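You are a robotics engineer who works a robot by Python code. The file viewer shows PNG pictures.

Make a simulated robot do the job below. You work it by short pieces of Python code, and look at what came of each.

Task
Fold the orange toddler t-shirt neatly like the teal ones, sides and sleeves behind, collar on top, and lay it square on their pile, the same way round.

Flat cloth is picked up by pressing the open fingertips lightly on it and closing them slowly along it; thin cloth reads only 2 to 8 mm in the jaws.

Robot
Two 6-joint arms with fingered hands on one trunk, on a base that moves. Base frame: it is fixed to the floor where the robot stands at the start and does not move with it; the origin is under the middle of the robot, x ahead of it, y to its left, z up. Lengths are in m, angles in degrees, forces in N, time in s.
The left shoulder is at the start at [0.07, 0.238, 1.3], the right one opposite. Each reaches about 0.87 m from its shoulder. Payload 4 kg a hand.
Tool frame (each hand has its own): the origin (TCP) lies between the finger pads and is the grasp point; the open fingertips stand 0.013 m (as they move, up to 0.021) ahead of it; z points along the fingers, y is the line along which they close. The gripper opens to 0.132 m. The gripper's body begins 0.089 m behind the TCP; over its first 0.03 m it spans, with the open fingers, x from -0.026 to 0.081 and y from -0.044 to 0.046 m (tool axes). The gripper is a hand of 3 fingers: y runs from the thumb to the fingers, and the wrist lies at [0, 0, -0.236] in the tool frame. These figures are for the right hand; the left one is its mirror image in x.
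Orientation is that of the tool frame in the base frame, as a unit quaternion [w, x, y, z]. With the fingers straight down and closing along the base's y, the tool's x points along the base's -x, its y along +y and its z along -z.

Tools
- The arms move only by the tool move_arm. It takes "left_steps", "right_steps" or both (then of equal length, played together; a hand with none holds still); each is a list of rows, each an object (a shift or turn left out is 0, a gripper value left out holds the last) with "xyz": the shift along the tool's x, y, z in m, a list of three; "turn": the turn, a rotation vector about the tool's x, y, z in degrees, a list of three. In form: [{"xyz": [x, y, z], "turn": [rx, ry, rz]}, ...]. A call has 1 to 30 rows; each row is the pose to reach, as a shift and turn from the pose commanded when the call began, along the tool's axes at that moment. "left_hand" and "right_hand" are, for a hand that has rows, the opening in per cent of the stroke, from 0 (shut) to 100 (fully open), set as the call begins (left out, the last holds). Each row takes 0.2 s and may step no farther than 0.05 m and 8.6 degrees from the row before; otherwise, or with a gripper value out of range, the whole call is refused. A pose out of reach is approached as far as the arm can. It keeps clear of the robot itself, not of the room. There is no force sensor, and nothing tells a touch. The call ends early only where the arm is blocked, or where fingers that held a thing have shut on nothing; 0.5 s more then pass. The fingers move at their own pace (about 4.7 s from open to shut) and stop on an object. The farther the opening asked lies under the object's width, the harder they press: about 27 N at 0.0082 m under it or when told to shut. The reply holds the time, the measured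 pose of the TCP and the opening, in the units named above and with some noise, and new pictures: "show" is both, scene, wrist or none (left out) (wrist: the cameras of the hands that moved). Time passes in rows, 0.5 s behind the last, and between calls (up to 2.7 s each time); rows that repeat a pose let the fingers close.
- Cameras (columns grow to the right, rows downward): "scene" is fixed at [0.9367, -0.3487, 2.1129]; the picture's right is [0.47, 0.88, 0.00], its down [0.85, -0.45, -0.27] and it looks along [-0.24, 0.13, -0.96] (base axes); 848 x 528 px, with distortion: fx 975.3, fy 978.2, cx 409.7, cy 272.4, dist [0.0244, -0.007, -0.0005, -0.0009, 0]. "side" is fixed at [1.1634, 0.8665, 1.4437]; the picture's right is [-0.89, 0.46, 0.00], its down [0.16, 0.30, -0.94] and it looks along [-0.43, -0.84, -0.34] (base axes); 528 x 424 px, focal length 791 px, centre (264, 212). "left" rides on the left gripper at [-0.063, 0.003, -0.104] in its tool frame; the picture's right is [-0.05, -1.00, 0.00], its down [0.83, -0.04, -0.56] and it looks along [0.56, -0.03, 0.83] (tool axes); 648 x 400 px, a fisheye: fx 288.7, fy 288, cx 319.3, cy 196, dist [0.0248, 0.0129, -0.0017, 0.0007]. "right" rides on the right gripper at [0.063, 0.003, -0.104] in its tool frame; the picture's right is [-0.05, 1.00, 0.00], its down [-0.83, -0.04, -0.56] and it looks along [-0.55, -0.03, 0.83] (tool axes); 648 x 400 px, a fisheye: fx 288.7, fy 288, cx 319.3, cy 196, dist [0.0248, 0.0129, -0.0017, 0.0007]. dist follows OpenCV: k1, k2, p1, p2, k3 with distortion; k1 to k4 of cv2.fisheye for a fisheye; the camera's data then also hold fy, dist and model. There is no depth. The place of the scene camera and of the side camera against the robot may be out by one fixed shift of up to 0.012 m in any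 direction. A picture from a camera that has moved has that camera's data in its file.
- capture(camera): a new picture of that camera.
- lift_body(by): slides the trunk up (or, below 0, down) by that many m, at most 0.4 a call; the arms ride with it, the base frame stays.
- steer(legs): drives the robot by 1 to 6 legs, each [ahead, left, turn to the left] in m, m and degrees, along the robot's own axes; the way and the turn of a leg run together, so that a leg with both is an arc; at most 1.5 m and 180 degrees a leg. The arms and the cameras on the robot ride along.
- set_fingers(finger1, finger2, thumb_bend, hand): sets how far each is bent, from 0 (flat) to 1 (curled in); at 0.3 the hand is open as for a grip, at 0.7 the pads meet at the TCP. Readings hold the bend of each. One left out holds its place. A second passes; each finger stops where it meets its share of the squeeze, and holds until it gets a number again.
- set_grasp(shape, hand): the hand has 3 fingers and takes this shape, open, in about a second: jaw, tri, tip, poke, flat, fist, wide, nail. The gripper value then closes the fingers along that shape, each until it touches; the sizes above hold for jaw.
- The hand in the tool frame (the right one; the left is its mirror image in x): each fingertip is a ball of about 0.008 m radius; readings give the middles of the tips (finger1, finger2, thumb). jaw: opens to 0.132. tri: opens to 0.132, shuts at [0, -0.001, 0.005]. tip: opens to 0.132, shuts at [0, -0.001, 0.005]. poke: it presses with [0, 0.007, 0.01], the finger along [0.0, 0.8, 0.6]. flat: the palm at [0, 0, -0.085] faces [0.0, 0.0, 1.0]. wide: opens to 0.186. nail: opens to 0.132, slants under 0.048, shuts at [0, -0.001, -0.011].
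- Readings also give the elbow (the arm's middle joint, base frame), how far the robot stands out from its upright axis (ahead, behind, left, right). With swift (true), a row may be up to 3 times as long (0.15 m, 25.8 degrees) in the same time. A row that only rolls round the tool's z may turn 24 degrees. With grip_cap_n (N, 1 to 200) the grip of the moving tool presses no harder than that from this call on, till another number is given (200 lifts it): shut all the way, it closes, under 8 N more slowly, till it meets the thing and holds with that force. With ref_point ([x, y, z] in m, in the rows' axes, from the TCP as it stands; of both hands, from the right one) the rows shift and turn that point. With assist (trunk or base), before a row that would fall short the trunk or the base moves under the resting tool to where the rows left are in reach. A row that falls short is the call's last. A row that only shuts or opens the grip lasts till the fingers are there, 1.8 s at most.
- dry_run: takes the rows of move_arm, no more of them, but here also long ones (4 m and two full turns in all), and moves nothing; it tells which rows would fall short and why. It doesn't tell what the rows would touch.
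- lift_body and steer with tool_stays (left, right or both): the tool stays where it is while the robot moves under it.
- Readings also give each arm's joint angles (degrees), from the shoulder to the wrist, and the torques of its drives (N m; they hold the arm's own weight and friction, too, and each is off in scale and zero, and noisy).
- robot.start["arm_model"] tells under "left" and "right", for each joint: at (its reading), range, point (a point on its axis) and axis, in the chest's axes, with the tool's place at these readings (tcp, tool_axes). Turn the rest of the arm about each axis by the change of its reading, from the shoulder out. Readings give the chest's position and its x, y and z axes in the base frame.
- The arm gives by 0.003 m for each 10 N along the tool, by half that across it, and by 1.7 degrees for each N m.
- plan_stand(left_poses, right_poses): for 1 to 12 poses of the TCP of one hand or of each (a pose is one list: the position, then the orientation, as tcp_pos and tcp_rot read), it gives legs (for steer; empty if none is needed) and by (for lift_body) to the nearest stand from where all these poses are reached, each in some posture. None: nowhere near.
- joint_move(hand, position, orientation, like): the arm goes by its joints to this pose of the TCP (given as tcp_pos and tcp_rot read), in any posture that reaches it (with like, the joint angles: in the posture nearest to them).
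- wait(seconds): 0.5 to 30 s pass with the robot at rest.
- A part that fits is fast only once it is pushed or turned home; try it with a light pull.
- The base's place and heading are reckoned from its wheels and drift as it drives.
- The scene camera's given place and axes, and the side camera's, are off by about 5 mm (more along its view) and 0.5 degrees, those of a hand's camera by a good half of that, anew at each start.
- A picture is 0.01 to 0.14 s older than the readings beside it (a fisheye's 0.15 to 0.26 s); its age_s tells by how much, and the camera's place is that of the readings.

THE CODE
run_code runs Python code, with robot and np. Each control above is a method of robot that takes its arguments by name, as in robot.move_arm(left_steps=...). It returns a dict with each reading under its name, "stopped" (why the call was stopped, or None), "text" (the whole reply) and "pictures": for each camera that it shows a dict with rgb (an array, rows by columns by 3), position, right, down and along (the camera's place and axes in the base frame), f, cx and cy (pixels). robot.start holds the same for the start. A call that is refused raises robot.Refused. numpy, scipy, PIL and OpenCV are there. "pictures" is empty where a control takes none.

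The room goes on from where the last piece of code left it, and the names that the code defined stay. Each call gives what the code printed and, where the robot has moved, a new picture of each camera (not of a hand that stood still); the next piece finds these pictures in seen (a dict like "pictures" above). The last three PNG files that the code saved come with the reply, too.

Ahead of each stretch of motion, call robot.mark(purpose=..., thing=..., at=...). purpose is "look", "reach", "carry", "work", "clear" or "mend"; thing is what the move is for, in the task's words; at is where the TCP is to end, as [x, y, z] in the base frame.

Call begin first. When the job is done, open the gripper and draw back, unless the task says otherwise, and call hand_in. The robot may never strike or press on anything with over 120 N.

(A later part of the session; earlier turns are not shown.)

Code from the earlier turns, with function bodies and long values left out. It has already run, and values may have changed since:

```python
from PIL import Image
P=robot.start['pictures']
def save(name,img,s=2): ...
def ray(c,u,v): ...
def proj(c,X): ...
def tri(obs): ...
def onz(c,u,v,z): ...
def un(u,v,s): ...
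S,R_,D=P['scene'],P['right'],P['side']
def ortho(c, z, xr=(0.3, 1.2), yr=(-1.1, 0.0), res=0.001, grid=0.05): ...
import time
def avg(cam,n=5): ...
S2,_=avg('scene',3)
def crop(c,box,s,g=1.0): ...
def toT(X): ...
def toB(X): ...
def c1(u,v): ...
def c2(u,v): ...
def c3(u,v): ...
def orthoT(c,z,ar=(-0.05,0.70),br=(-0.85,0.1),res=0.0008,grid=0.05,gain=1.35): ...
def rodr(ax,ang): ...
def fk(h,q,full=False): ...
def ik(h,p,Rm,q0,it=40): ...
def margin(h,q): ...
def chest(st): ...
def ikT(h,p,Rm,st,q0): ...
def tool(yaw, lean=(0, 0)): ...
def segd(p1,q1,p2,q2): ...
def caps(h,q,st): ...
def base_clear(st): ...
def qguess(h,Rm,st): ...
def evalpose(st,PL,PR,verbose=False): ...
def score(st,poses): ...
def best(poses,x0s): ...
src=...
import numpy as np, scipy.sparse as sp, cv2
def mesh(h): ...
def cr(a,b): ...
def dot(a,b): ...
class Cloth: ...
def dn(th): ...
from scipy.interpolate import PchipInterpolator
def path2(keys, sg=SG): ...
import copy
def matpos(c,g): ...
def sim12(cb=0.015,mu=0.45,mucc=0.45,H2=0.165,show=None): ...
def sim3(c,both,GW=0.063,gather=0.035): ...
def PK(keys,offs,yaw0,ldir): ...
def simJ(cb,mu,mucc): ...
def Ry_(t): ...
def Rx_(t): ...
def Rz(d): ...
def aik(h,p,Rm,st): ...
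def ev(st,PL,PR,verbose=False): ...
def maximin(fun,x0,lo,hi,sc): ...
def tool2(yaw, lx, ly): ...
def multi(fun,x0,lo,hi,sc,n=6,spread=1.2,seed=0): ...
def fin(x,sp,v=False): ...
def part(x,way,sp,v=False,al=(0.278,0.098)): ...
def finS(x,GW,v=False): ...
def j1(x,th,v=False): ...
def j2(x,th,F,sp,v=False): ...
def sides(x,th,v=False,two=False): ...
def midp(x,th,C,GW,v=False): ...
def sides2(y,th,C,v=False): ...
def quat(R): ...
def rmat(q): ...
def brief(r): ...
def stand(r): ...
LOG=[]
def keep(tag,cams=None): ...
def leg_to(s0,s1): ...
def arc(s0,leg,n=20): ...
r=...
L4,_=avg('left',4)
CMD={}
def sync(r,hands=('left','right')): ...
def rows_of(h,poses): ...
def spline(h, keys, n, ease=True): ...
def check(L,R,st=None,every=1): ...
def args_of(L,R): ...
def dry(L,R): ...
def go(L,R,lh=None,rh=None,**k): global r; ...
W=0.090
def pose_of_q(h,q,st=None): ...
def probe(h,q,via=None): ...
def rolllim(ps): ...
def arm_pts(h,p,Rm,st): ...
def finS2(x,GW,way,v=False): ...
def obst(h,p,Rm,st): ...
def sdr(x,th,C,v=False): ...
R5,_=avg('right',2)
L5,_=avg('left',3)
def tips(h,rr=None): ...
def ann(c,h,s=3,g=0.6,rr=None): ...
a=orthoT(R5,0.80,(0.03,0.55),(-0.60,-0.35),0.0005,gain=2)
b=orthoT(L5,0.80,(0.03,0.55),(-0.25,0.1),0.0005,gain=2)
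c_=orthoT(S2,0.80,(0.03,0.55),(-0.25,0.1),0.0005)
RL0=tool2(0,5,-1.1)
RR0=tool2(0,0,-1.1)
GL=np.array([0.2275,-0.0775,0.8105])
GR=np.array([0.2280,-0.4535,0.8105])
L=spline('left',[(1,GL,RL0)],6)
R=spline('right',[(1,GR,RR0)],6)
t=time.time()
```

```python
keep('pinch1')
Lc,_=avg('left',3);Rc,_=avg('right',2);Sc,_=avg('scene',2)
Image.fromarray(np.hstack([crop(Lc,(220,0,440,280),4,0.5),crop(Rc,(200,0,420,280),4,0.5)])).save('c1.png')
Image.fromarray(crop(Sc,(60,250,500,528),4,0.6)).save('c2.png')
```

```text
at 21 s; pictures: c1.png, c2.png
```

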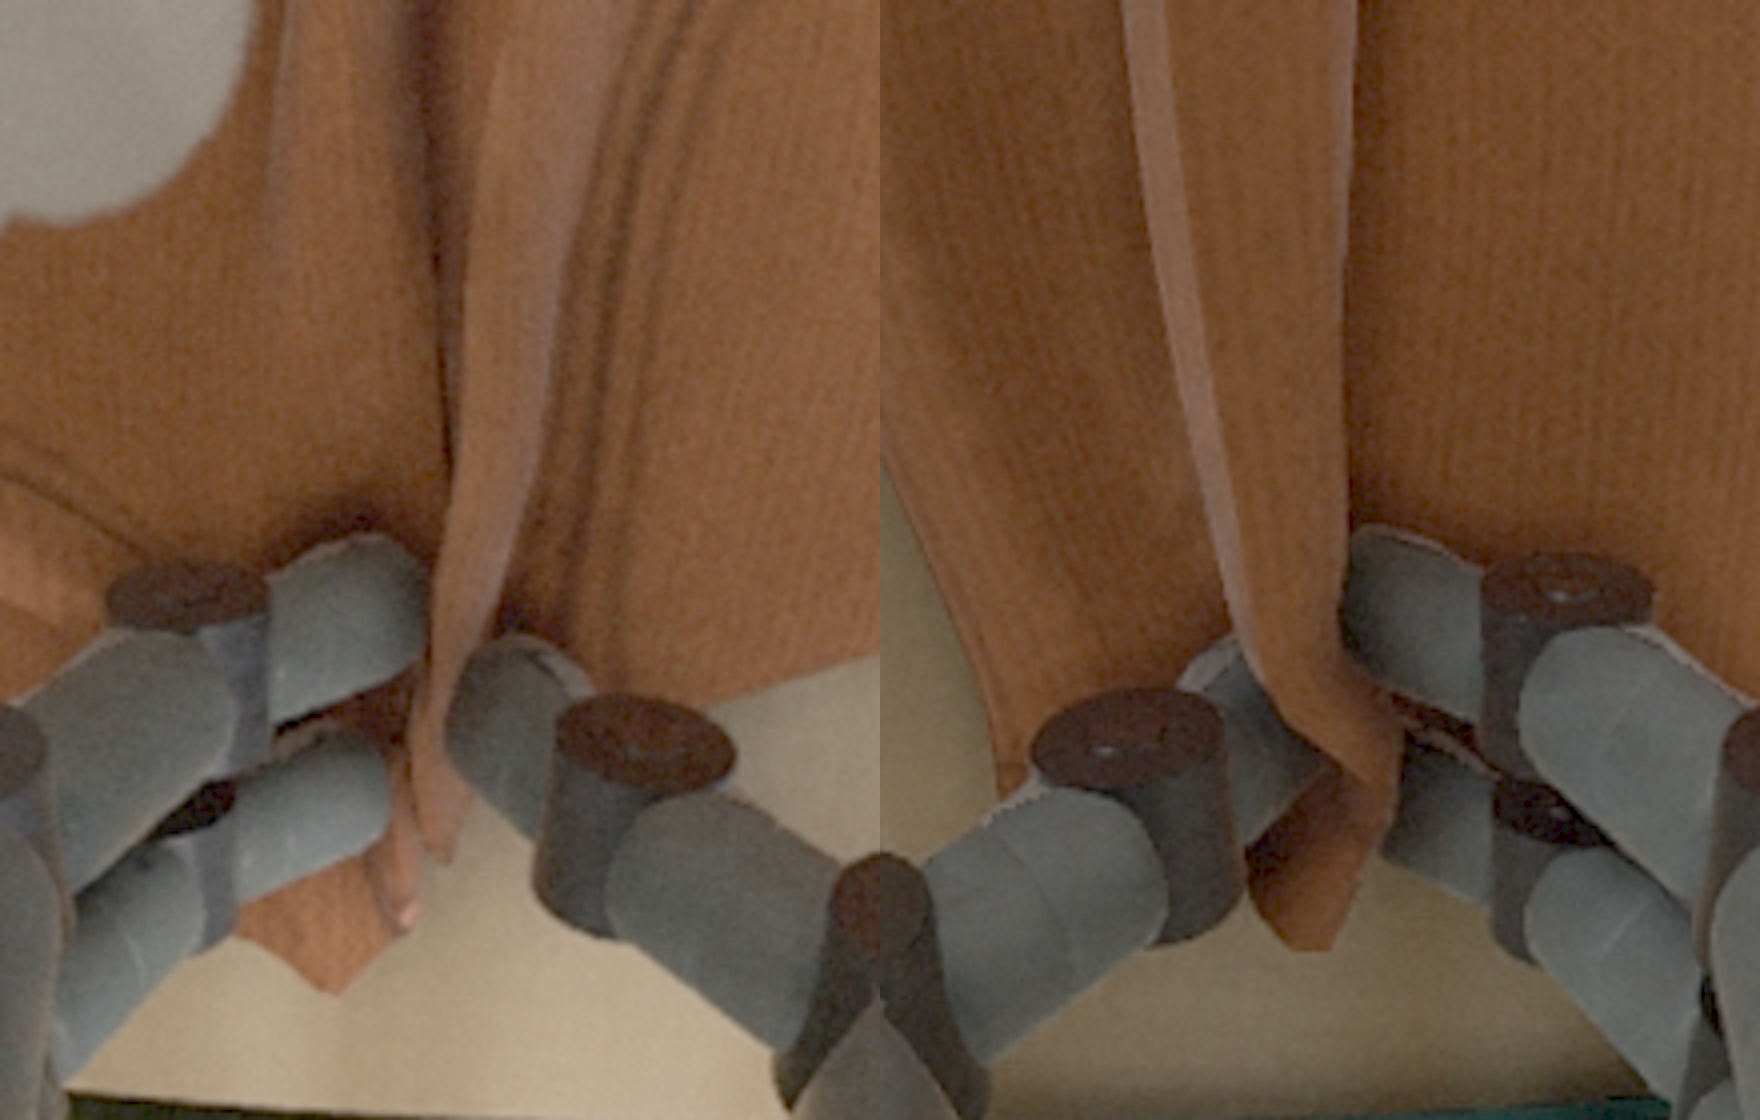

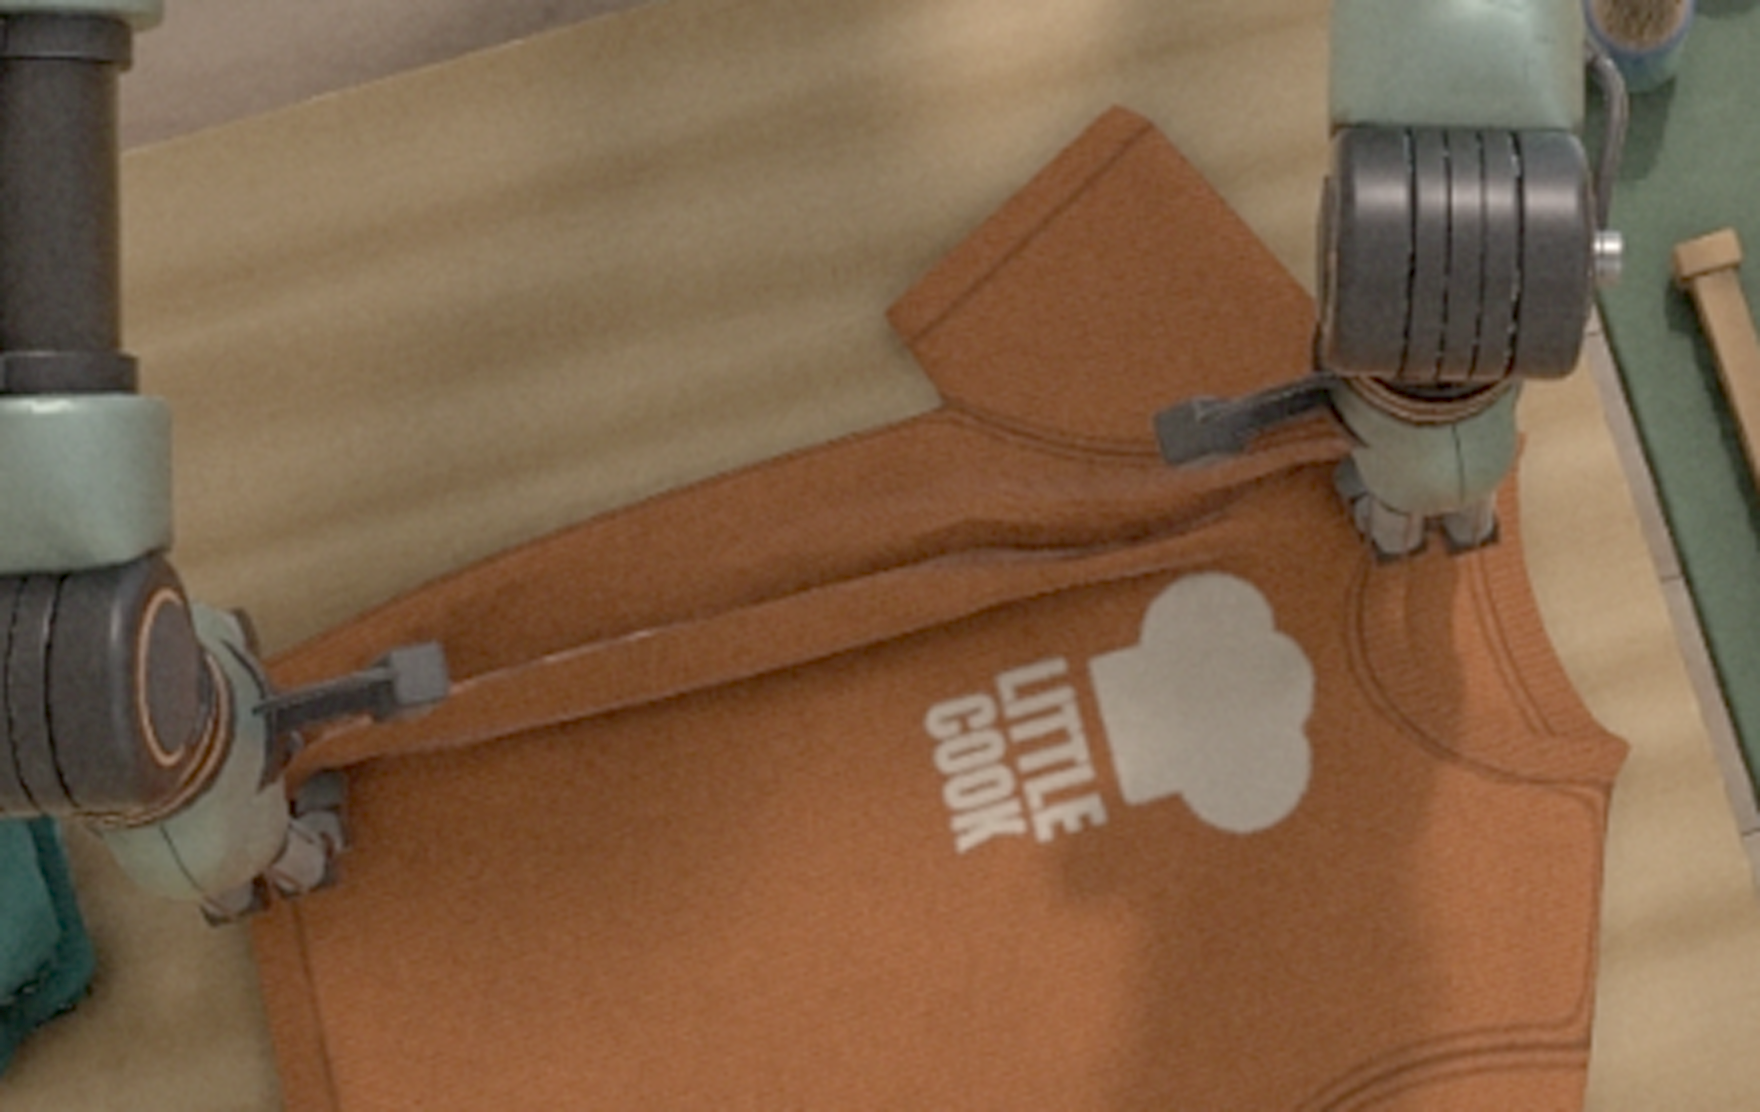

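```python
HD=0.1875
def pair(M,z,th,lyL,lyR=None,lxL=6,lxR=-7,hd=None):
    d,n=dn(th);hd=hd or HD;M=np.array([M[0],M[1],z]);lyR=lyL if lyR is None else lyR
    return (M+hd*d,tool2(th,lxL,lyL)),(M-hd*d,tool2(th,lxR,lyR))
def two(keys,n,ease=True):
    L=spline('left',[(u,*p[0]) for u,p in keys],n,ease);R=spline('right',[(u,*p[1]) for u,p in keys],n,ease)
    return L,R
def fixdist(L,R,D_):
    o1,o2=[],[]
    for (p,A),(q,B) in zip(L,R):
        m=(p+q)/2;e=(p-q)/np.linalg.norm(p-q);o1.append((m+e*D_/2,A));o2.append((m-e*D_/2,B))
    return o1,o2
st=stand(r);fw=Rz(st[2])[:2,0];Mtop=np.array(st[:2])+0.635*fw;print(Mtop)
keys=[(0.3,pair((0.246,-0.258),0.915,-3,-8,lxL=7,lxR=-2)),(0.65,pair((0.283,-0.264),1.05,-10,-25,lxL=8,lxR=-6)),(1,pair(Mtop,1.18,st[2],-43,lxL=8,lxR=-8))]
L,R=two(keys,24);L,R=fixdist(L,R,2*HD)
w=check(L,R,every=3);x=dry(L,R)
```

```text
[ 0.3161 -0.2701]
  L [ 13.  -8.  81.  -4. -91.  17.] R [ 38.  -4.  44.  -3. -80. -13.] jm 2.4 arm 0.221 wall 0.276 base 0.027
  L [ 13.  -8.  86.  -3. -95.  16.] R [ 35.  -4.  54.  -2. -86. -13.] jm 2.8 arm 0.223 wall 0.277 base 0.027
  L [ 14.  -8.  93.  -3. -99.  14.] R [ 33.  -4.  66.  -1. -93. -12.] jm 3.3 arm 0.226 wall 0.278 base 0.027
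  L [  16.   -8.  100.   -3. -103.   11.] R [ 31.  -4.  78.   2. -98. -10.] jm 3.4 arm 0.230 wall 0.275 base 0.027
  L [  20.   -8.  105.   -3. -104.    7.] R [  30.   -3.   91.    5. -101.   -6.] jm 3.5 arm 0.235 wall 0.272 base 0.027
  L [  25.   -7.  109.   -1. -104.    4.] R [  30.   -2.  100.    7. -102.   -3.] jm 6.5 arm 0.239 wall 0.275 base 0.027
  L [  29.   -6.  111.    1. -104.    2.] R [  31.   -3.  106.    6. -102.   -1.] jm 10.0 arm 0.240 wall 0.281 base 0.027
  L [  32.   -5.  111.    3. -102.    0.] R [  32.   -4.  110.    5. -102.   -0.] jm 12.8 arm 0.241 wall 0.288 base 0.027
  L [  33.   -4.  112.    4. -101.    0.] R [  33.   -4.  112.    4. -101.    0.] jm 13.5 arm 0.241 wall 0.291 base 0.027
left max step 0.024 m 3.2 deg
right max step 0.022 m 3.2 deg
worst 2.4
every row is in reach
left fingertips at the last pose, as now bent (base frame): [[0.853, -0.294, 1.181], [0.868, -0.274, 1.182], [0.848, -0.277, 1.17]]
right fingertips at the last pose, as now bent (base frame): [[0.694, -0.604, 1.179], [0.685, -0.626, 1.177], [0.679, -0.61, 1.17]]
at 21 s; pictures: scene, right, side
```

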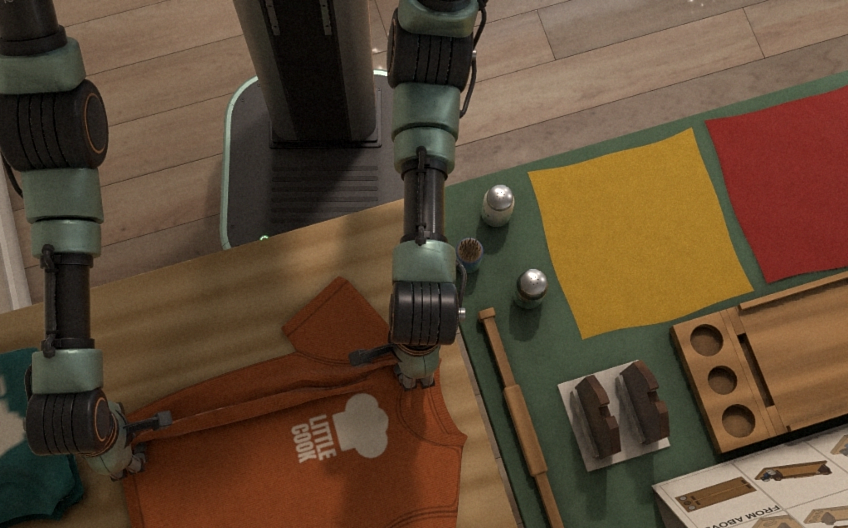

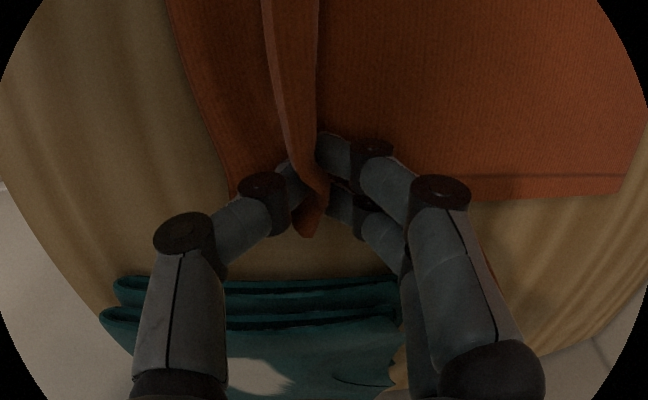

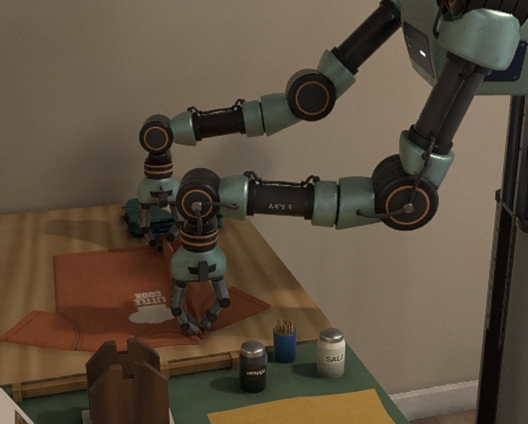

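```python
robot.mark(purpose='work',thing='orange toddler t-shirt',at=toB(R[-1][0]).tolist())
Lrest,Rrest=L[9:],R[9:]
go(L[:9],R[:9])
```

```text
left cmd [ 0.2607 -0.071   0.9285] err mm [-0.4  0.   1.3] rot err [ 0.06 -0.05  0.17]
right cmd [ 0.2375 -0.4453  0.9285] err mm [-0.  -0.2  0.4] rot err [ 0.13 -0.23  0.09]
t 23.6 stopped None
left T [ 0.2603 -0.071   0.9298] gap 0.0012 q [14.7, -7.8, 0.0, 99.0, -2.7, -102.9, 12.3] 
    tq [9.39, -1.74, 0.51, 5.76, 0.18, -0.02, -0.11] tips [[-0.0118, 0.0058, 0.0061], [0.0122, 0.0087, 0.0054], [-0.0001, -0.0123, 0.0043]] bend [0.71, 0.7, 0.68]
right T [ 0.2374 -0.4455  0.9289] gap 0.0 q [30.9, -4.1, 0.0, 75.3, 0.2, -97.5, -10.9] 
    tq [15.32, -1.41, 0.29, 5.57, 0.07, 0.26, 0.03] tips [[0.0118, 0.0029, 0.0058], [-0.0115, 0.0035, 0.0054], [-0.0003, -0.0105, 0.0042]] bend [0.72, 0.71, 0.7]
stand [ -0.294  -0.094 -16.077   1.363] out [0.65, 0.26, 0.3, 0.3]
at 24 s; pictures: scene, right, left, side
```

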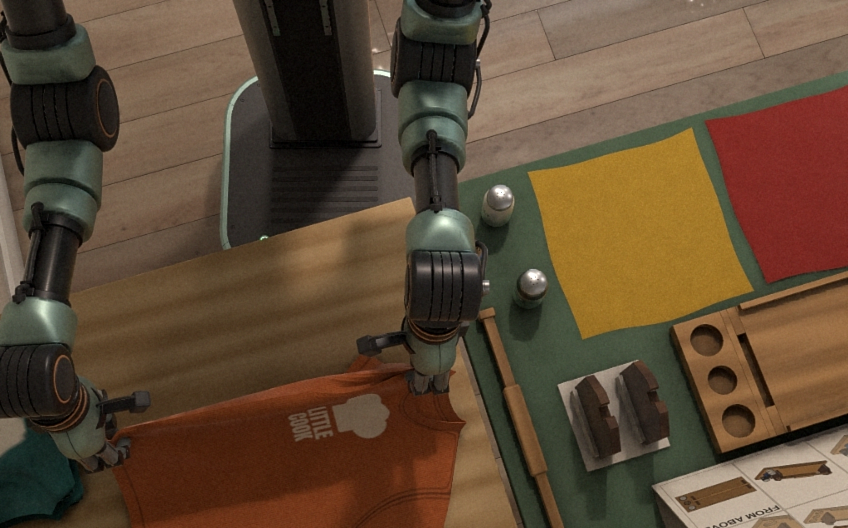

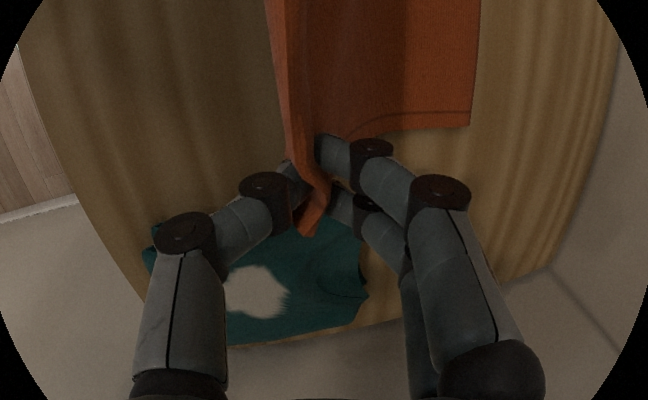

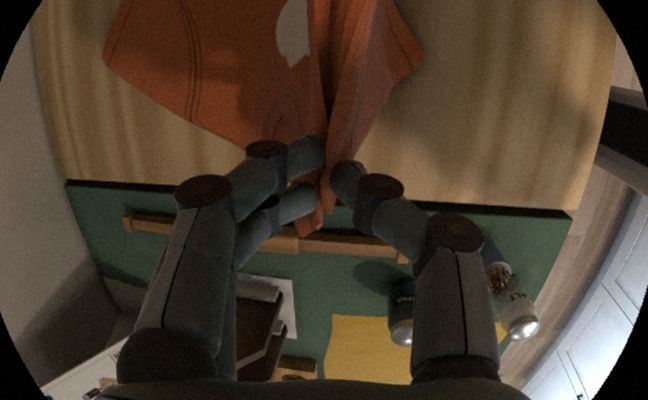

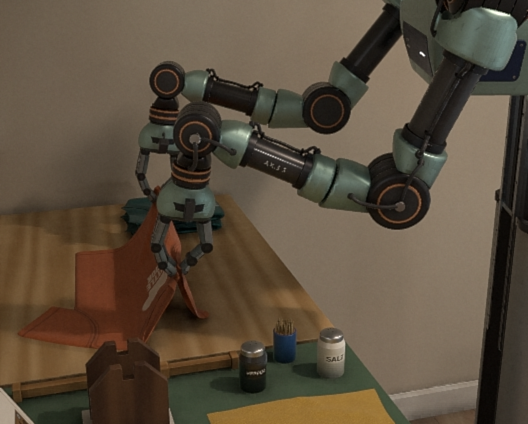

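```python
keep('lift1a')
Dc,_=avg('side',3);Sc,_=avg('scene',1)
ZC=0.802
def render(c,cam,box,s,bg=None):
    X=toB(c.x+np.array([0,0,ZC]));uv=(proj(cam,X)-np.array(box[:2])+0.5)*s-0.5;T=c.T
    n=cr(X[T[:,1]]-X[T[:,0]],X[T[:,2]]-X[T[:,0]]);n/=np.linalg.norm(n,axis=1)[:,None]+1e-12
    ce=X[T].mean(1)-cam['position'];im=(crop(cam,box,s,0.6)*0.5).astype(np.uint8);li=np.array([0.2,0.4,0.9])
    for t_ in np.argsort(-np.linalg.norm(ce,axis=1)):
        fr=n[t_]@ce[t_]>0;col=np.array((240,120,40) if fr else (130,130,230),float)
        if abs(c.cen[t_,1])<0.03 and 0<c.cen[t_,0]<0.12 and fr: col=np.array([255,255,255.])
        cv2.fillConvexPoly(im,(uv[T[t_]]*8).astype(np.int32),tuple(map(float,np.clip(col*(0.4+0.6*abs(n[t_]@li)),0,255))),cv2.LINE_AA,3)
    return im
def follow(Ls,Rs,off=0.0105):
    # cloth-model poses from TCP rows: the pins hang from the tips' lower end
    seq=[[(p+R_[:,2]*off-np.array([0,0,ZC]),R_) for p,R_ in pr] for pr in zip(Ls,Rs)]
    def pose(u):
        k=u*(len(seq)-1);i=min(int(k),len(seq)-2);f=k-i
        return [(a[0]*(1-f)+b[0]*f,a[1]*(1-f)+b[1]*f) for a,b in zip(seq[i],seq[i+1])]
    return pose
P0L=(np.array([0.2275,-0.0775,0.813]),RL0);P0R=(np.array([0.228,-0.4535,0.813]),RR0)
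def simlift(cb,mu):
    c=Cloth(c=cb,mu=mu,mucc=mu);c.place((0.317,-0.252),0);c.sx=1
    c.grab([((0.1745,-W),(0,1),0.018),((-0.2015,-W),(0,1),0.018)],0.031)
    c.run(1.0,follow([P0L]*2,[P0R]*2),lambda u:u)
    c.run(1.8,follow([P0L]+L[:9],[P0R]+R[:9]));c.run(0.6,follow([L[8]]*2,[R[8]]*2));return c
box=(0,160,240,360);ims=[crop(Dc,box,3,0.6)];SIM={}
for k in ((0.008,0.4),(0.015,0.4),(0.022,0.4),(0.015,0.8),(0.022,0.8)):
    SIM[k]=simlift(*k);ims.append(render(SIM[k],Dc,box,3))
Image.fromarray(np.vstack([np.hstack(ims[:3]),np.hstack(ims[3:])])).save('c1.png')
```

```text
Traceback (most recent call last):
  File "code42", line 29, in <module>
    SIM[k]=simlift(*k);ims.append(render(SIM[k],Dc,box,3))
           ~~~~~~~^^^^
  File "code42", line 23, in simlift
    c=Cloth(c=cb,mu=mu,mucc=mu);c.place((0.317,-0.252),0);c.sx=1
AttributeError: 'tuple' object has no attribute 'csr_matrix'
at 24 s; pictures: none, as the robot has not moved
```

```python
MC={};exec(src,MC);Cloth=MC['Cloth'];cr=MC['cr']
ims=[crop(Dc,box,3,0.6)];SIM={}
for k in ((0.008,0.4),(0.015,0.4),(0.022,0.4),(0.015,0.8),(0.022,0.8)):
    SIM[k]=simlift(*k);ims.append(render(SIM[k],Dc,box,3))
Image.fromarray(np.vstack([np.hstack(ims[:3]),np.hstack(ims[3:])])).save('c1.png')
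```

```text
at 24 s; pictures: none, as the robot has not moved
```

View /workdir/runs/start0/c1.png

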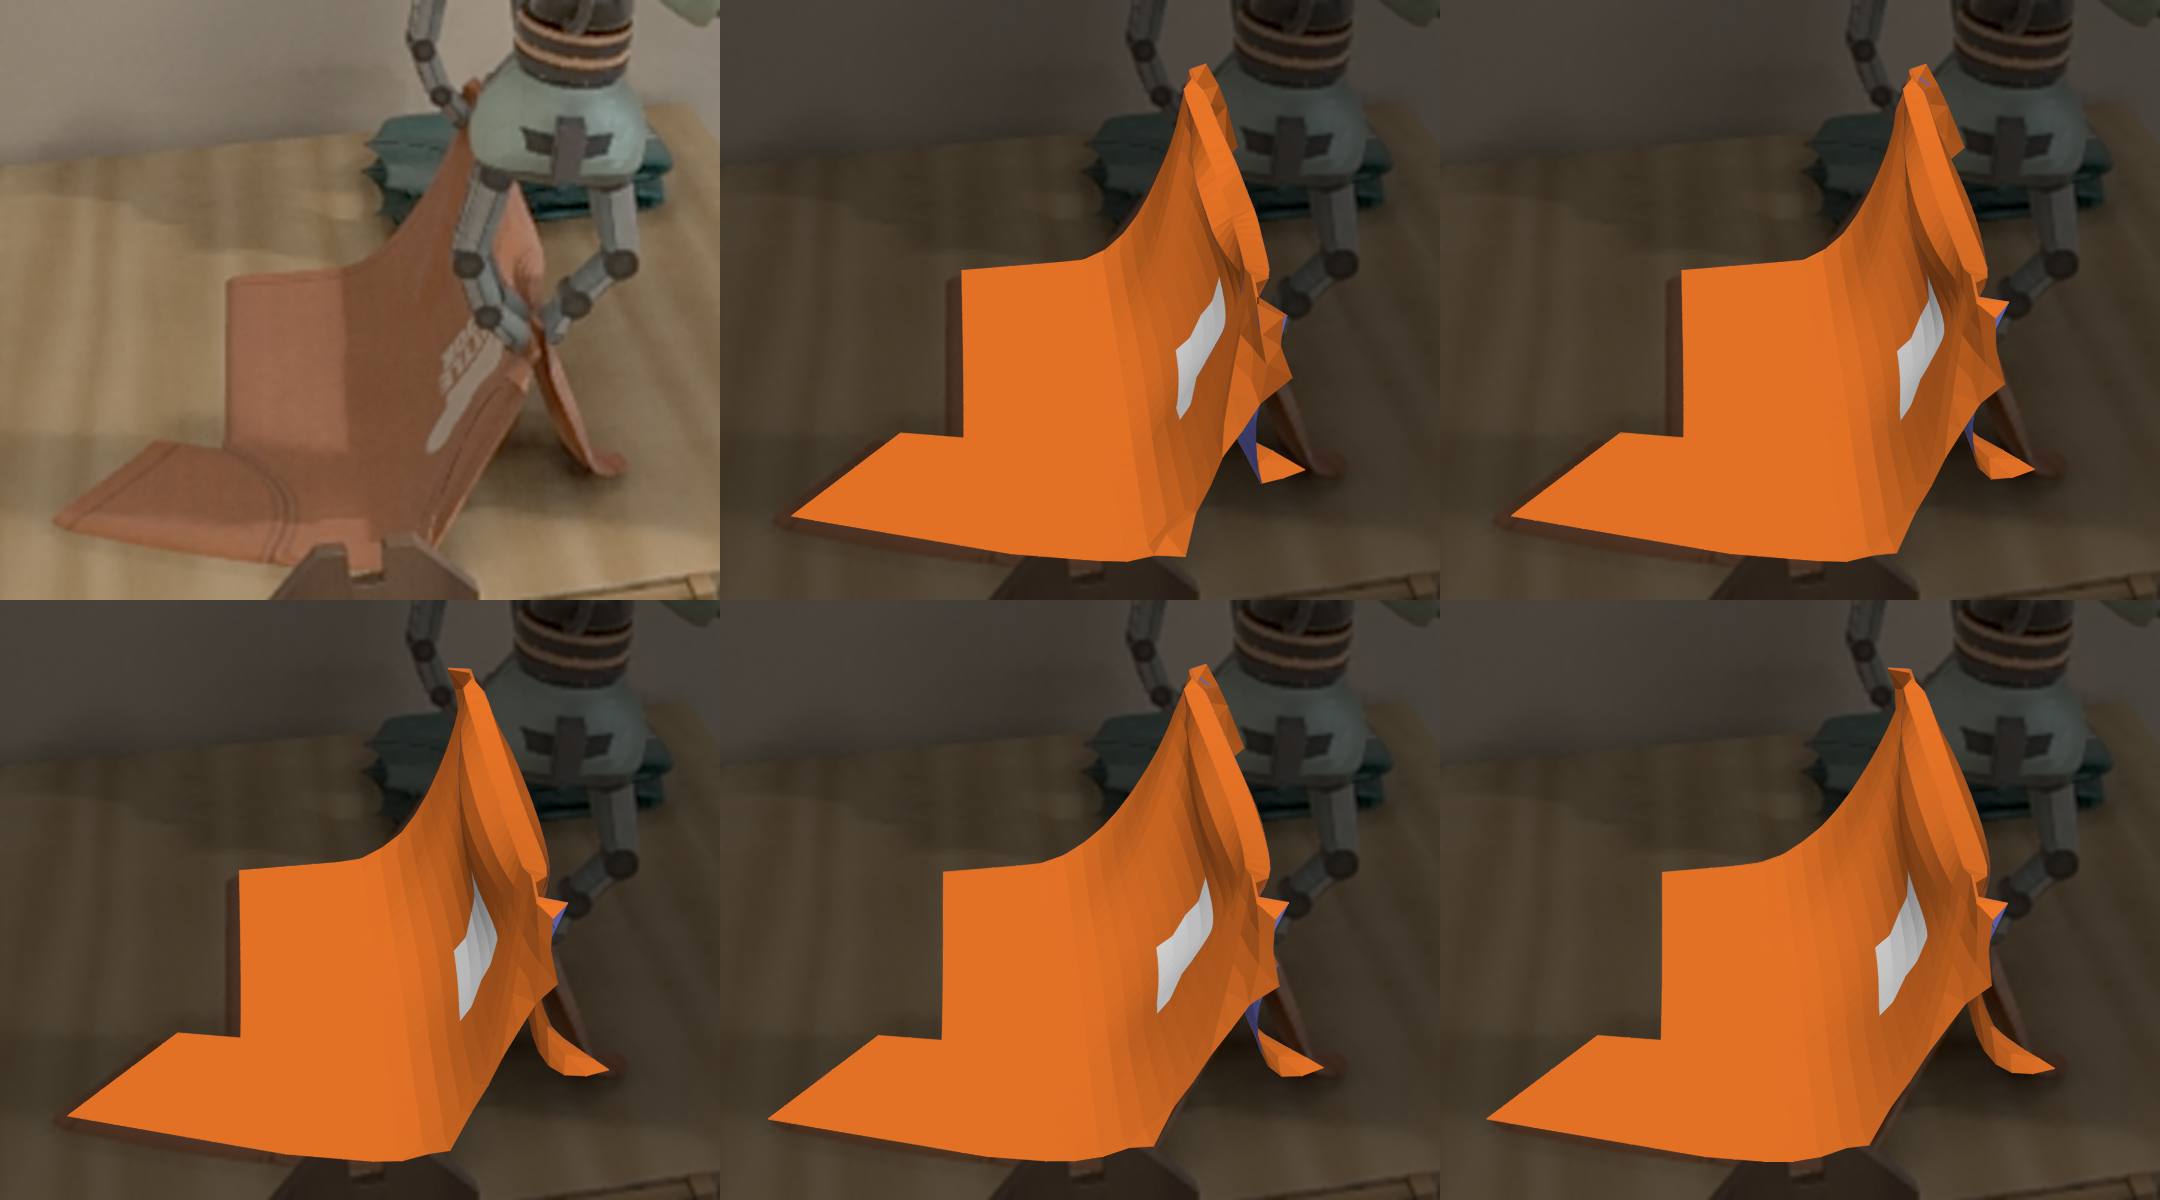

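```python
go(Lrest,Rrest)
```

```text
left cmd [ 0.368  -0.0899  1.18  ] err mm [-1.5  0.7  0.2] rot err [-0.1  -0.04  0.  ]
right cmd [ 0.2641 -0.4502  1.18  ] err mm [ 0.2  0.9 -0.4] rot err [-0.16  0.02 -0.22]
t 28.1 stopped None
left T [ 0.3665 -0.0892  1.1802] gap 0.0012 q [32.4, -4.5, 0.0, 113.2, 3.6, -102.3, 0.0] 
    tq [12.6, -0.78, 0.2, 4.94, 0.26, 0.4, -0.09] tips [[-0.0119, 0.0056, 0.007], [0.0122, 0.0087, 0.0054], [0.0003, -0.0117, 0.0047]] bend [0.7, 0.7, 0.68]
right T [ 0.2643 -0.4493  1.1796] gap 0.0 q [32.6, -4.4, 0.0, 112.6, 3.9, -102.0, -0.3] 
    tq [13.98, -0.77, 0.28, 4.45, 0.12, 0.72, 0.04] tips [[0.0118, 0.0029, 0.0058], [-0.0115, 0.0035, 0.0054], [-0.0003, -0.0105, 0.0042]] bend [0.71, 0.71, 0.7]
stand [ -0.294  -0.094 -16.077   1.363] out [0.66, 0.26, 0.3, 0.3]
at 28 s; pictures: scene, right, left, side
```

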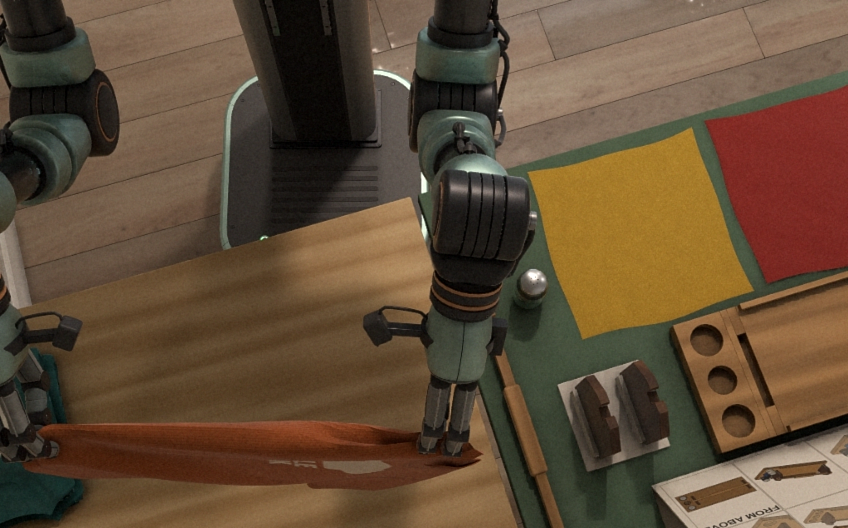

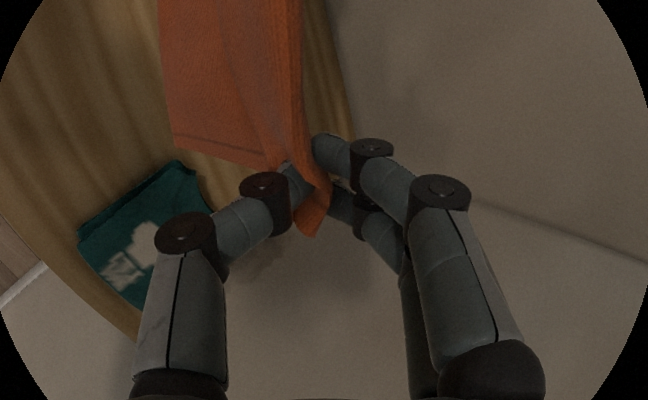

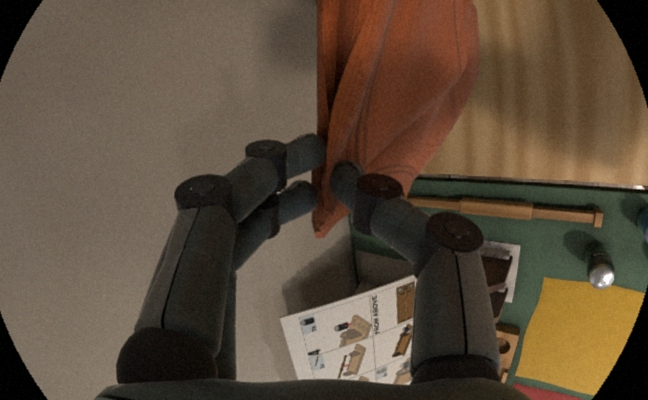

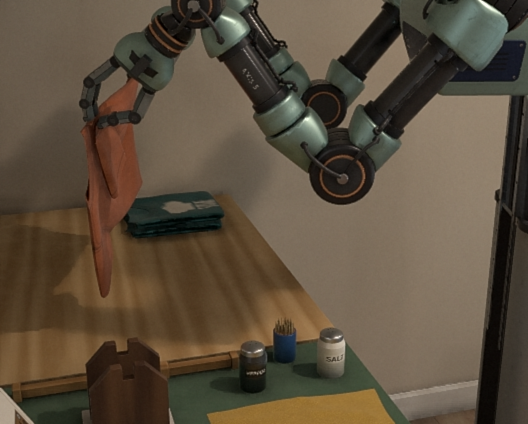

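```python
keep('top1')
Lh=P['left']
print('green leg',toT(onz(R_,*un(1540,318,3),0)))
print('cabinet floor',toT(onz(Lh,*un(905,830,3),0)),toT(onz(Lh,*un(560,760,3),0)),toT(onz(Lh,*un(190,655,3),0)))
print('card corner',toT(onz(S,*un(1305,972,2),0.80)),toT(onz(L4,149,76,0.80)))
X,e=tri([(S,*un(1185,755,2)),(D,*un(345,1020,3))]);print('stand top',toT(X),e)
TH2=-55;C2=np.array([0.268,-0.222,0]);d2,n2=dn(TH2);F2=C2-W*n2;M2=F2+(0.1745-0.2015)/2*d2
def wp(dx,z,ly,lxL=6,lxR=-8): return pair((M2+dx*n2)[:2],z,TH2,ly,lxL=lxL,lxR=lxR)
def curve(keys,n):
    K=np.array(keys,float);s_=np.r_[0,np.cumsum(np.hypot(*np.diff(K[:,:2],axis=0).T))];f=PchipInterpolator(s_/s_[-1],K)
    u=np.arange(0,n+1)/n;u=0.5*u+0.5*(3*u**2-2*u**3);return f(u)
def simtop(cb,mu):
    c=simlift(cb,mu);c.run(3,follow(L[8:],R[8:]));c.run(1,follow([L[-1]]*2,[R[-1]]*2));return c
def moveto(c,dx):
    c=copy.deepcopy(c);m0=(L[-1][0]+R[-1][0])/2;m0[2]=0;m1=M2+dx*n2
    c.x=(c.x-m0)@Rz(TH2+16.077).T+m1;c.v*=0;return c
def runk(c,keys,n):
    K=curve(keys,n);Q=[wp(*k) for k in K];c.run(n*0.2,follow([q[0] for q in Q],[q[1] for q in Q]));c.run(0.4,follow([Q[-1][0]]*2,[Q[-1][1]]*2))
def prof(c,ss=(0.12,0.0,-0.2)):
    im=np.full((330,420,3),255,np.uint8);f=lambda x:np.c_[110+((x-F2)@n2)*1000,310-x[:,2]*1000]
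    for s_,col in zip(ss,((220,0,0),(0,150,0),(0,0,220))):
        ww=0.255 if s_>0.1 else 0.166
        pts=np.array([matpos(c,np.array([s_,w])) for w in np.linspace(-ww,ww,90)]);cv2.polylines(im,[(f(pts)*4).astype(np.int32)],False,col,1,cv2.LINE_AA,2)
        cv2.circle(im,tuple(f(matpos(c,np.array([s_,W]))[None])[0].astype(int).tolist()),3,col,-1)
    for v in (0,0.18): cv2.line(im,(int(110+v*1000),305),(int(110+v*1000),329),(0,0,0),1)
    return im
TOP={k:simtop(*k) for k in ((0.022,0.55),(0.015,0.4))}
rows=[]
for k,c0 in TOP.items():
    c=moveto(c0,-0.01);ims=[prof(c)]
    runk(c,[(-0.01,1.18,-43),(0.0,1.135,-40),(0.09,1.045,-38),(0.185,0.975,-43)],15);ims.append(prof(c))
    runk(c,[(0.185,0.975,-43),(0.12,0.925,-32),(0.06,0.87,-28),(0.022,0.818,-30)],15);ims.append(prof(c));c.run(0.7);ims.append(prof(c))
    rows.append(np.hstack(ims))
Image.fromarray(np.vstack(rows)).save('sim.png');Image.fromarray(np.hstack([c.draw(),c.draw('under')])).save('simJ.png')
```

```text
green leg [0.0174 0.6622 0.    ]
cabinet floor [-1.1729  0.1744  0.    ] [-1.1808  0.8732  0.    ] [-1.188   1.8221  0.    ]
card corner [0.4782 0.1872 0.8   ] [0.4694 0.1843 0.8   ]
stand top [0.3576 0.1323 0.9187] [0.0244, 0.0244]
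at 28 s; pictures: sim.png, simJ.png
```

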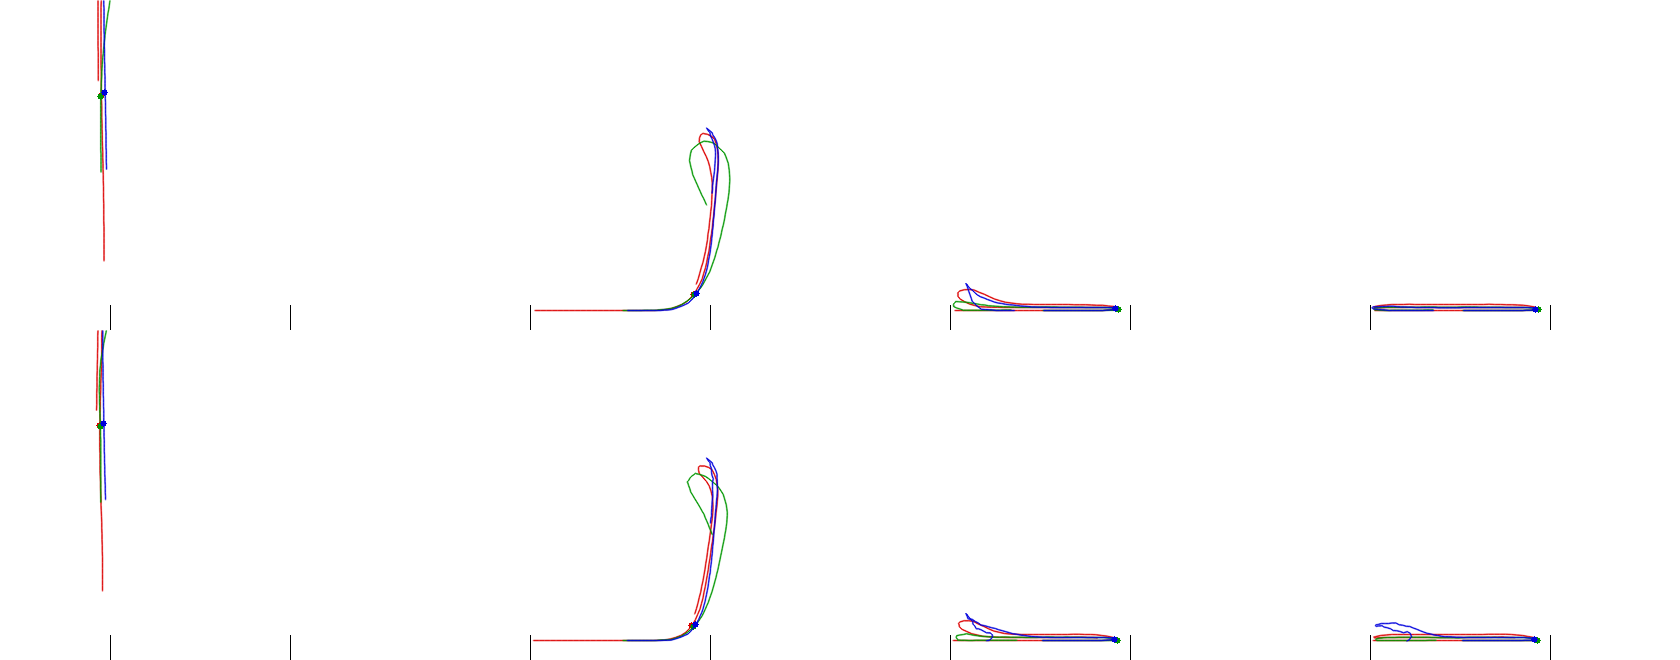

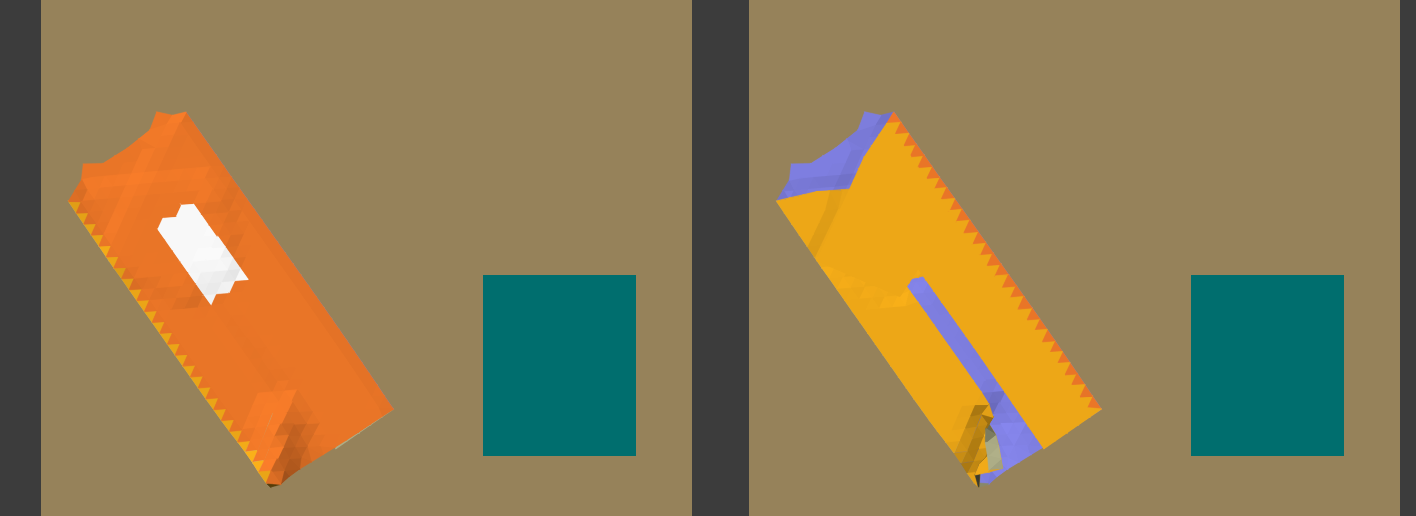

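```python
def base_clear(st):
    R=Rz(st[2])[:2,:2];c=np.array(st[:2]);hx,hy,rr=0.245-0.06,0.24-0.06,0.06
    def dist(p):
        v=np.abs(R.T@(np.array(p)-c))-[hx,hy];return np.linalg.norm(np.maximum(v,0))+min(v.max(),0)-rr
    legs=[(0.015,-0.055),(0.06,-0.055),(0.012,-0.015),(0.012,0.06),(0.06,0.06),(0.015,-0.73),(0.06,-0.73),(0.015,-0.77),(0.015,0.63),(0.015,0.68),(0.06,0.63)]
    w=min((c+R@np.array([i*hx,j*hy]))[1] for i in(-1,1) for j in(-1,1))-rr+0.787
    return min(min(dist(p) for p in legs),w)
s0=stand(r);ST2=(*(M2[:2]-0.645*n2[:2]),TH2,s0[3]);print(np.round(ST2,3))
for mid in (None,(-0.325,0.13,-33,s0[3])):
    ss=[s0]+([mid] if mid else [])+[ST2];legs=[leg_to(a,b) for a,b in zip(ss,ss[1:])];A_=sum([arc(a,l,10) for a,l in zip(ss,legs)],[])
    print(np.round(legs,3));print(' clear',np.round([base_clear(s) for s in A_],3))
    print(' sleeve',np.round([np.array(s[:2])+Rz(s[2])[:2,:2]@[0.635,0.125] for s in A_[1::2]],2).tolist())
    print(' collar',np.round([np.array(s[:2])+Rz(s[2])[:2,:2]@[0.635,0.24] for s in A_[1::2]],2).tolist())
```

```text
[ -0.165   0.372 -55.      1.363]
[[ -0.169   0.464 -38.923]]
 clear [0.013 0.013 0.019 0.027 0.036 0.048 0.062 0.077 0.094 0.055]
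 sleeve [[0.34, -0.14], [0.33, -0.12], [0.32, -0.11], [0.31, -0.09], [0.3, -0.08]]
 collar [[0.38, -0.03], [0.39, -0.03], [0.39, -0.02], [0.39, -0.02], [0.4, -0.01]]
[[ -0.122   0.192 -16.923]
 [ -0.053   0.287 -22.   ]]
 clear [0.023 0.023 0.026 0.031 0.037 0.044 0.052 0.059 0.067 0.076 0.077 0.078
 0.08  0.083 0.086 0.09  0.095 0.1   0.088 0.055]
 sleeve [[0.33, -0.14], [0.32, -0.14], [0.3, -0.13], [0.29, -0.12], [0.28, -0.11], [0.28, -0.1], [0.28, -0.1], [0.29, -0.09], [0.3, -0.08], [0.3, -0.08]]
 collar [[0.37, -0.04], [0.36, -0.03], [0.36, -0.03], [0.35, -0.02], [0.34, -0.01], [0.35, -0.01], [0.36, -0.01], [0.37, -0.01], [0.38, -0.01], [0.4, -0.01]]
at 28 s; pictures: none, as the robot has not moved
```

```python
robot.mark(purpose='carry',thing='orange toddler t-shirt',at=toB(wp(-0.01,1.18,-43)[1][0]).tolist())
REL={h:(Rz(-s0[2])@(CMD[h][0]-np.array([s0[0],s0[1],0])),Rz(-s0[2])@CMD[h][1]) for h in CMD}
r=robot.steer(legs=legs);brief(r);sync(r);print(r['text'][:200])
```

```text
t 31.7 stopped None
left T [ 0.3463 -0.0453  1.1807] gap 0.0009 q [32.5, -4.5, 0.0, 113.1, 3.6, -102.3, 0.0] 
    tq [11.82, -0.7, 0.46, 4.86, 0.02, 0.39, -0.1] tips [[-0.0119, 0.0056, 0.007], [0.0122, 0.0087, 0.0054], [0.0003, -0.0117, 0.0047]] bend [0.7, 0.7, 0.68]
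right T [ 0.037  -0.2564  1.179 ] gap 0.0 q [32.6, -4.4, 0.0, 112.6, 3.8, -101.9, -0.3] 
    tq [13.92, -1.55, 0.26, 4.68, 0.18, 0.64, 0.05] tips [[0.0118, 0.0029, 0.0058], [-0.0115, 0.0035, 0.0054], [-0.0003, -0.0105, 0.0042]] bend [0.71, 0.71, 0.7]
stand [ -0.162   0.38  -56.077   1.363] out [0.66, 0.27, 0.29, 0.3]
time: 31.7
left_tcp_pos: [0.8424, -0.2323, 1.1807]
left_tcp_rot: [0.372, 0.915, 0.158, 0.01]
left_finger_gap: 0.0009
left_shape: jaw
left_bend: [0.7, 0.7, 0.68]
left_fingertips: [[-0.0119, 0.0056, 0.0
at 32 s; pictures: scene, right, left, side
```

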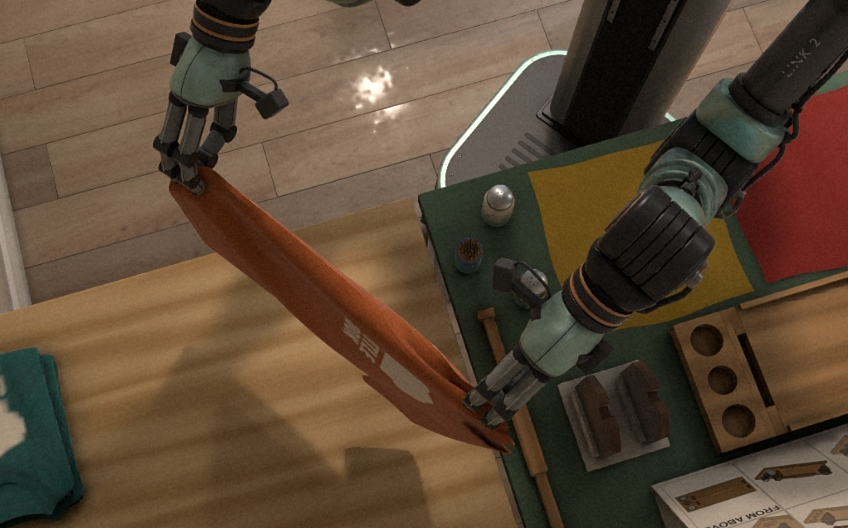

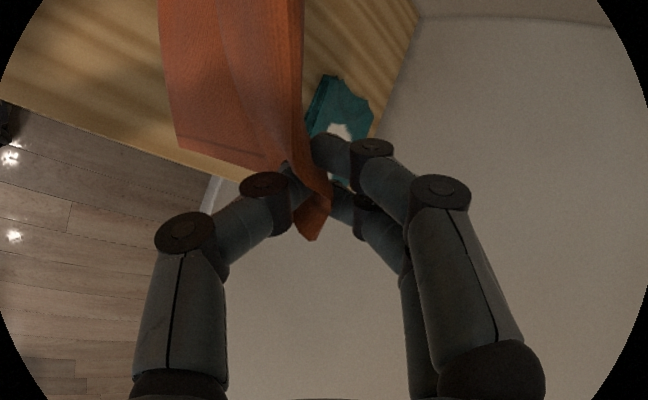

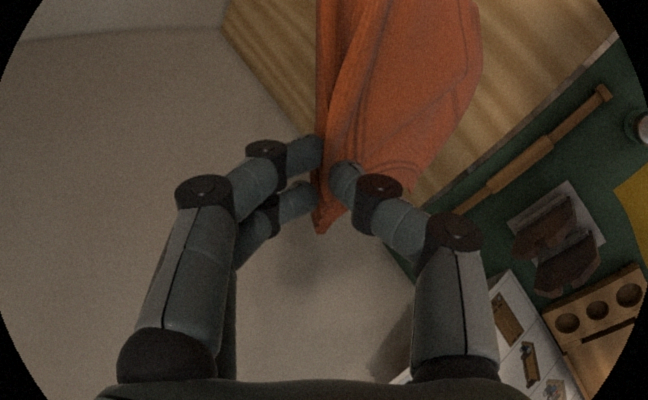

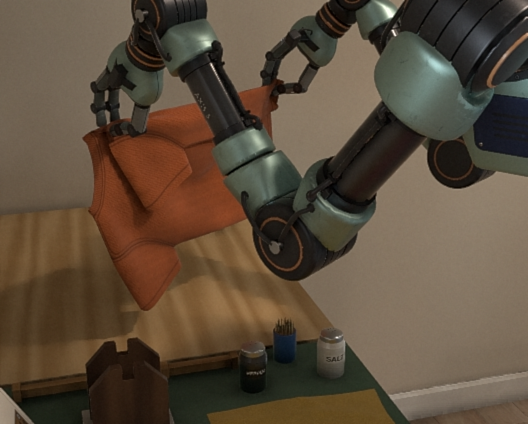

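```python
keep('top2')
def annbox(c,box,s,g=0.6,rr=None,extra=None):
    im=crop(c,box,s,g).copy()
    for h in ('left','right'):
        for p in tips(h,rr):
            uv=(proj(c,p)[0]-np.array(box[:2])+0.5)*s-0.5;rad=0.008*c['f']/np.linalg.norm(p-c['position'])*s
            cv2.circle(im,tuple(uv.round().astype(int).tolist()),int(rad),(0,255,0),1)
    if extra is not None:
        for p in extra:
            uv=(proj(c,toB(p))[0]-np.array(box[:2])+0.5)*s-0.5;cv2.circle(im,tuple(uv.round().astype(int).tolist()),3,(0,255,255),-1)
    return im
Dc,_=avg('side',4);Sc,_=avg('scene',2)
Image.fromarray(annbox(Dc,(60,50,330,340),5)).save('d1.png')
Image.fromarray(annbox(Sc,(140,130,560,480),4)).save('d2.png')
e=[x for x in LOG if x['tag']=='top1'][0]
Image.fromarray(np.hstack([annbox(e['pics']['side'],(60,50,200,340),4,rr=e['r']),annbox(e['pics']['scene'],(380,230,520,520),4,rr=e['r'])])).save('d3.png')
```

```text
at 33 s; pictures: d1.png, d2.png, d3.png
```

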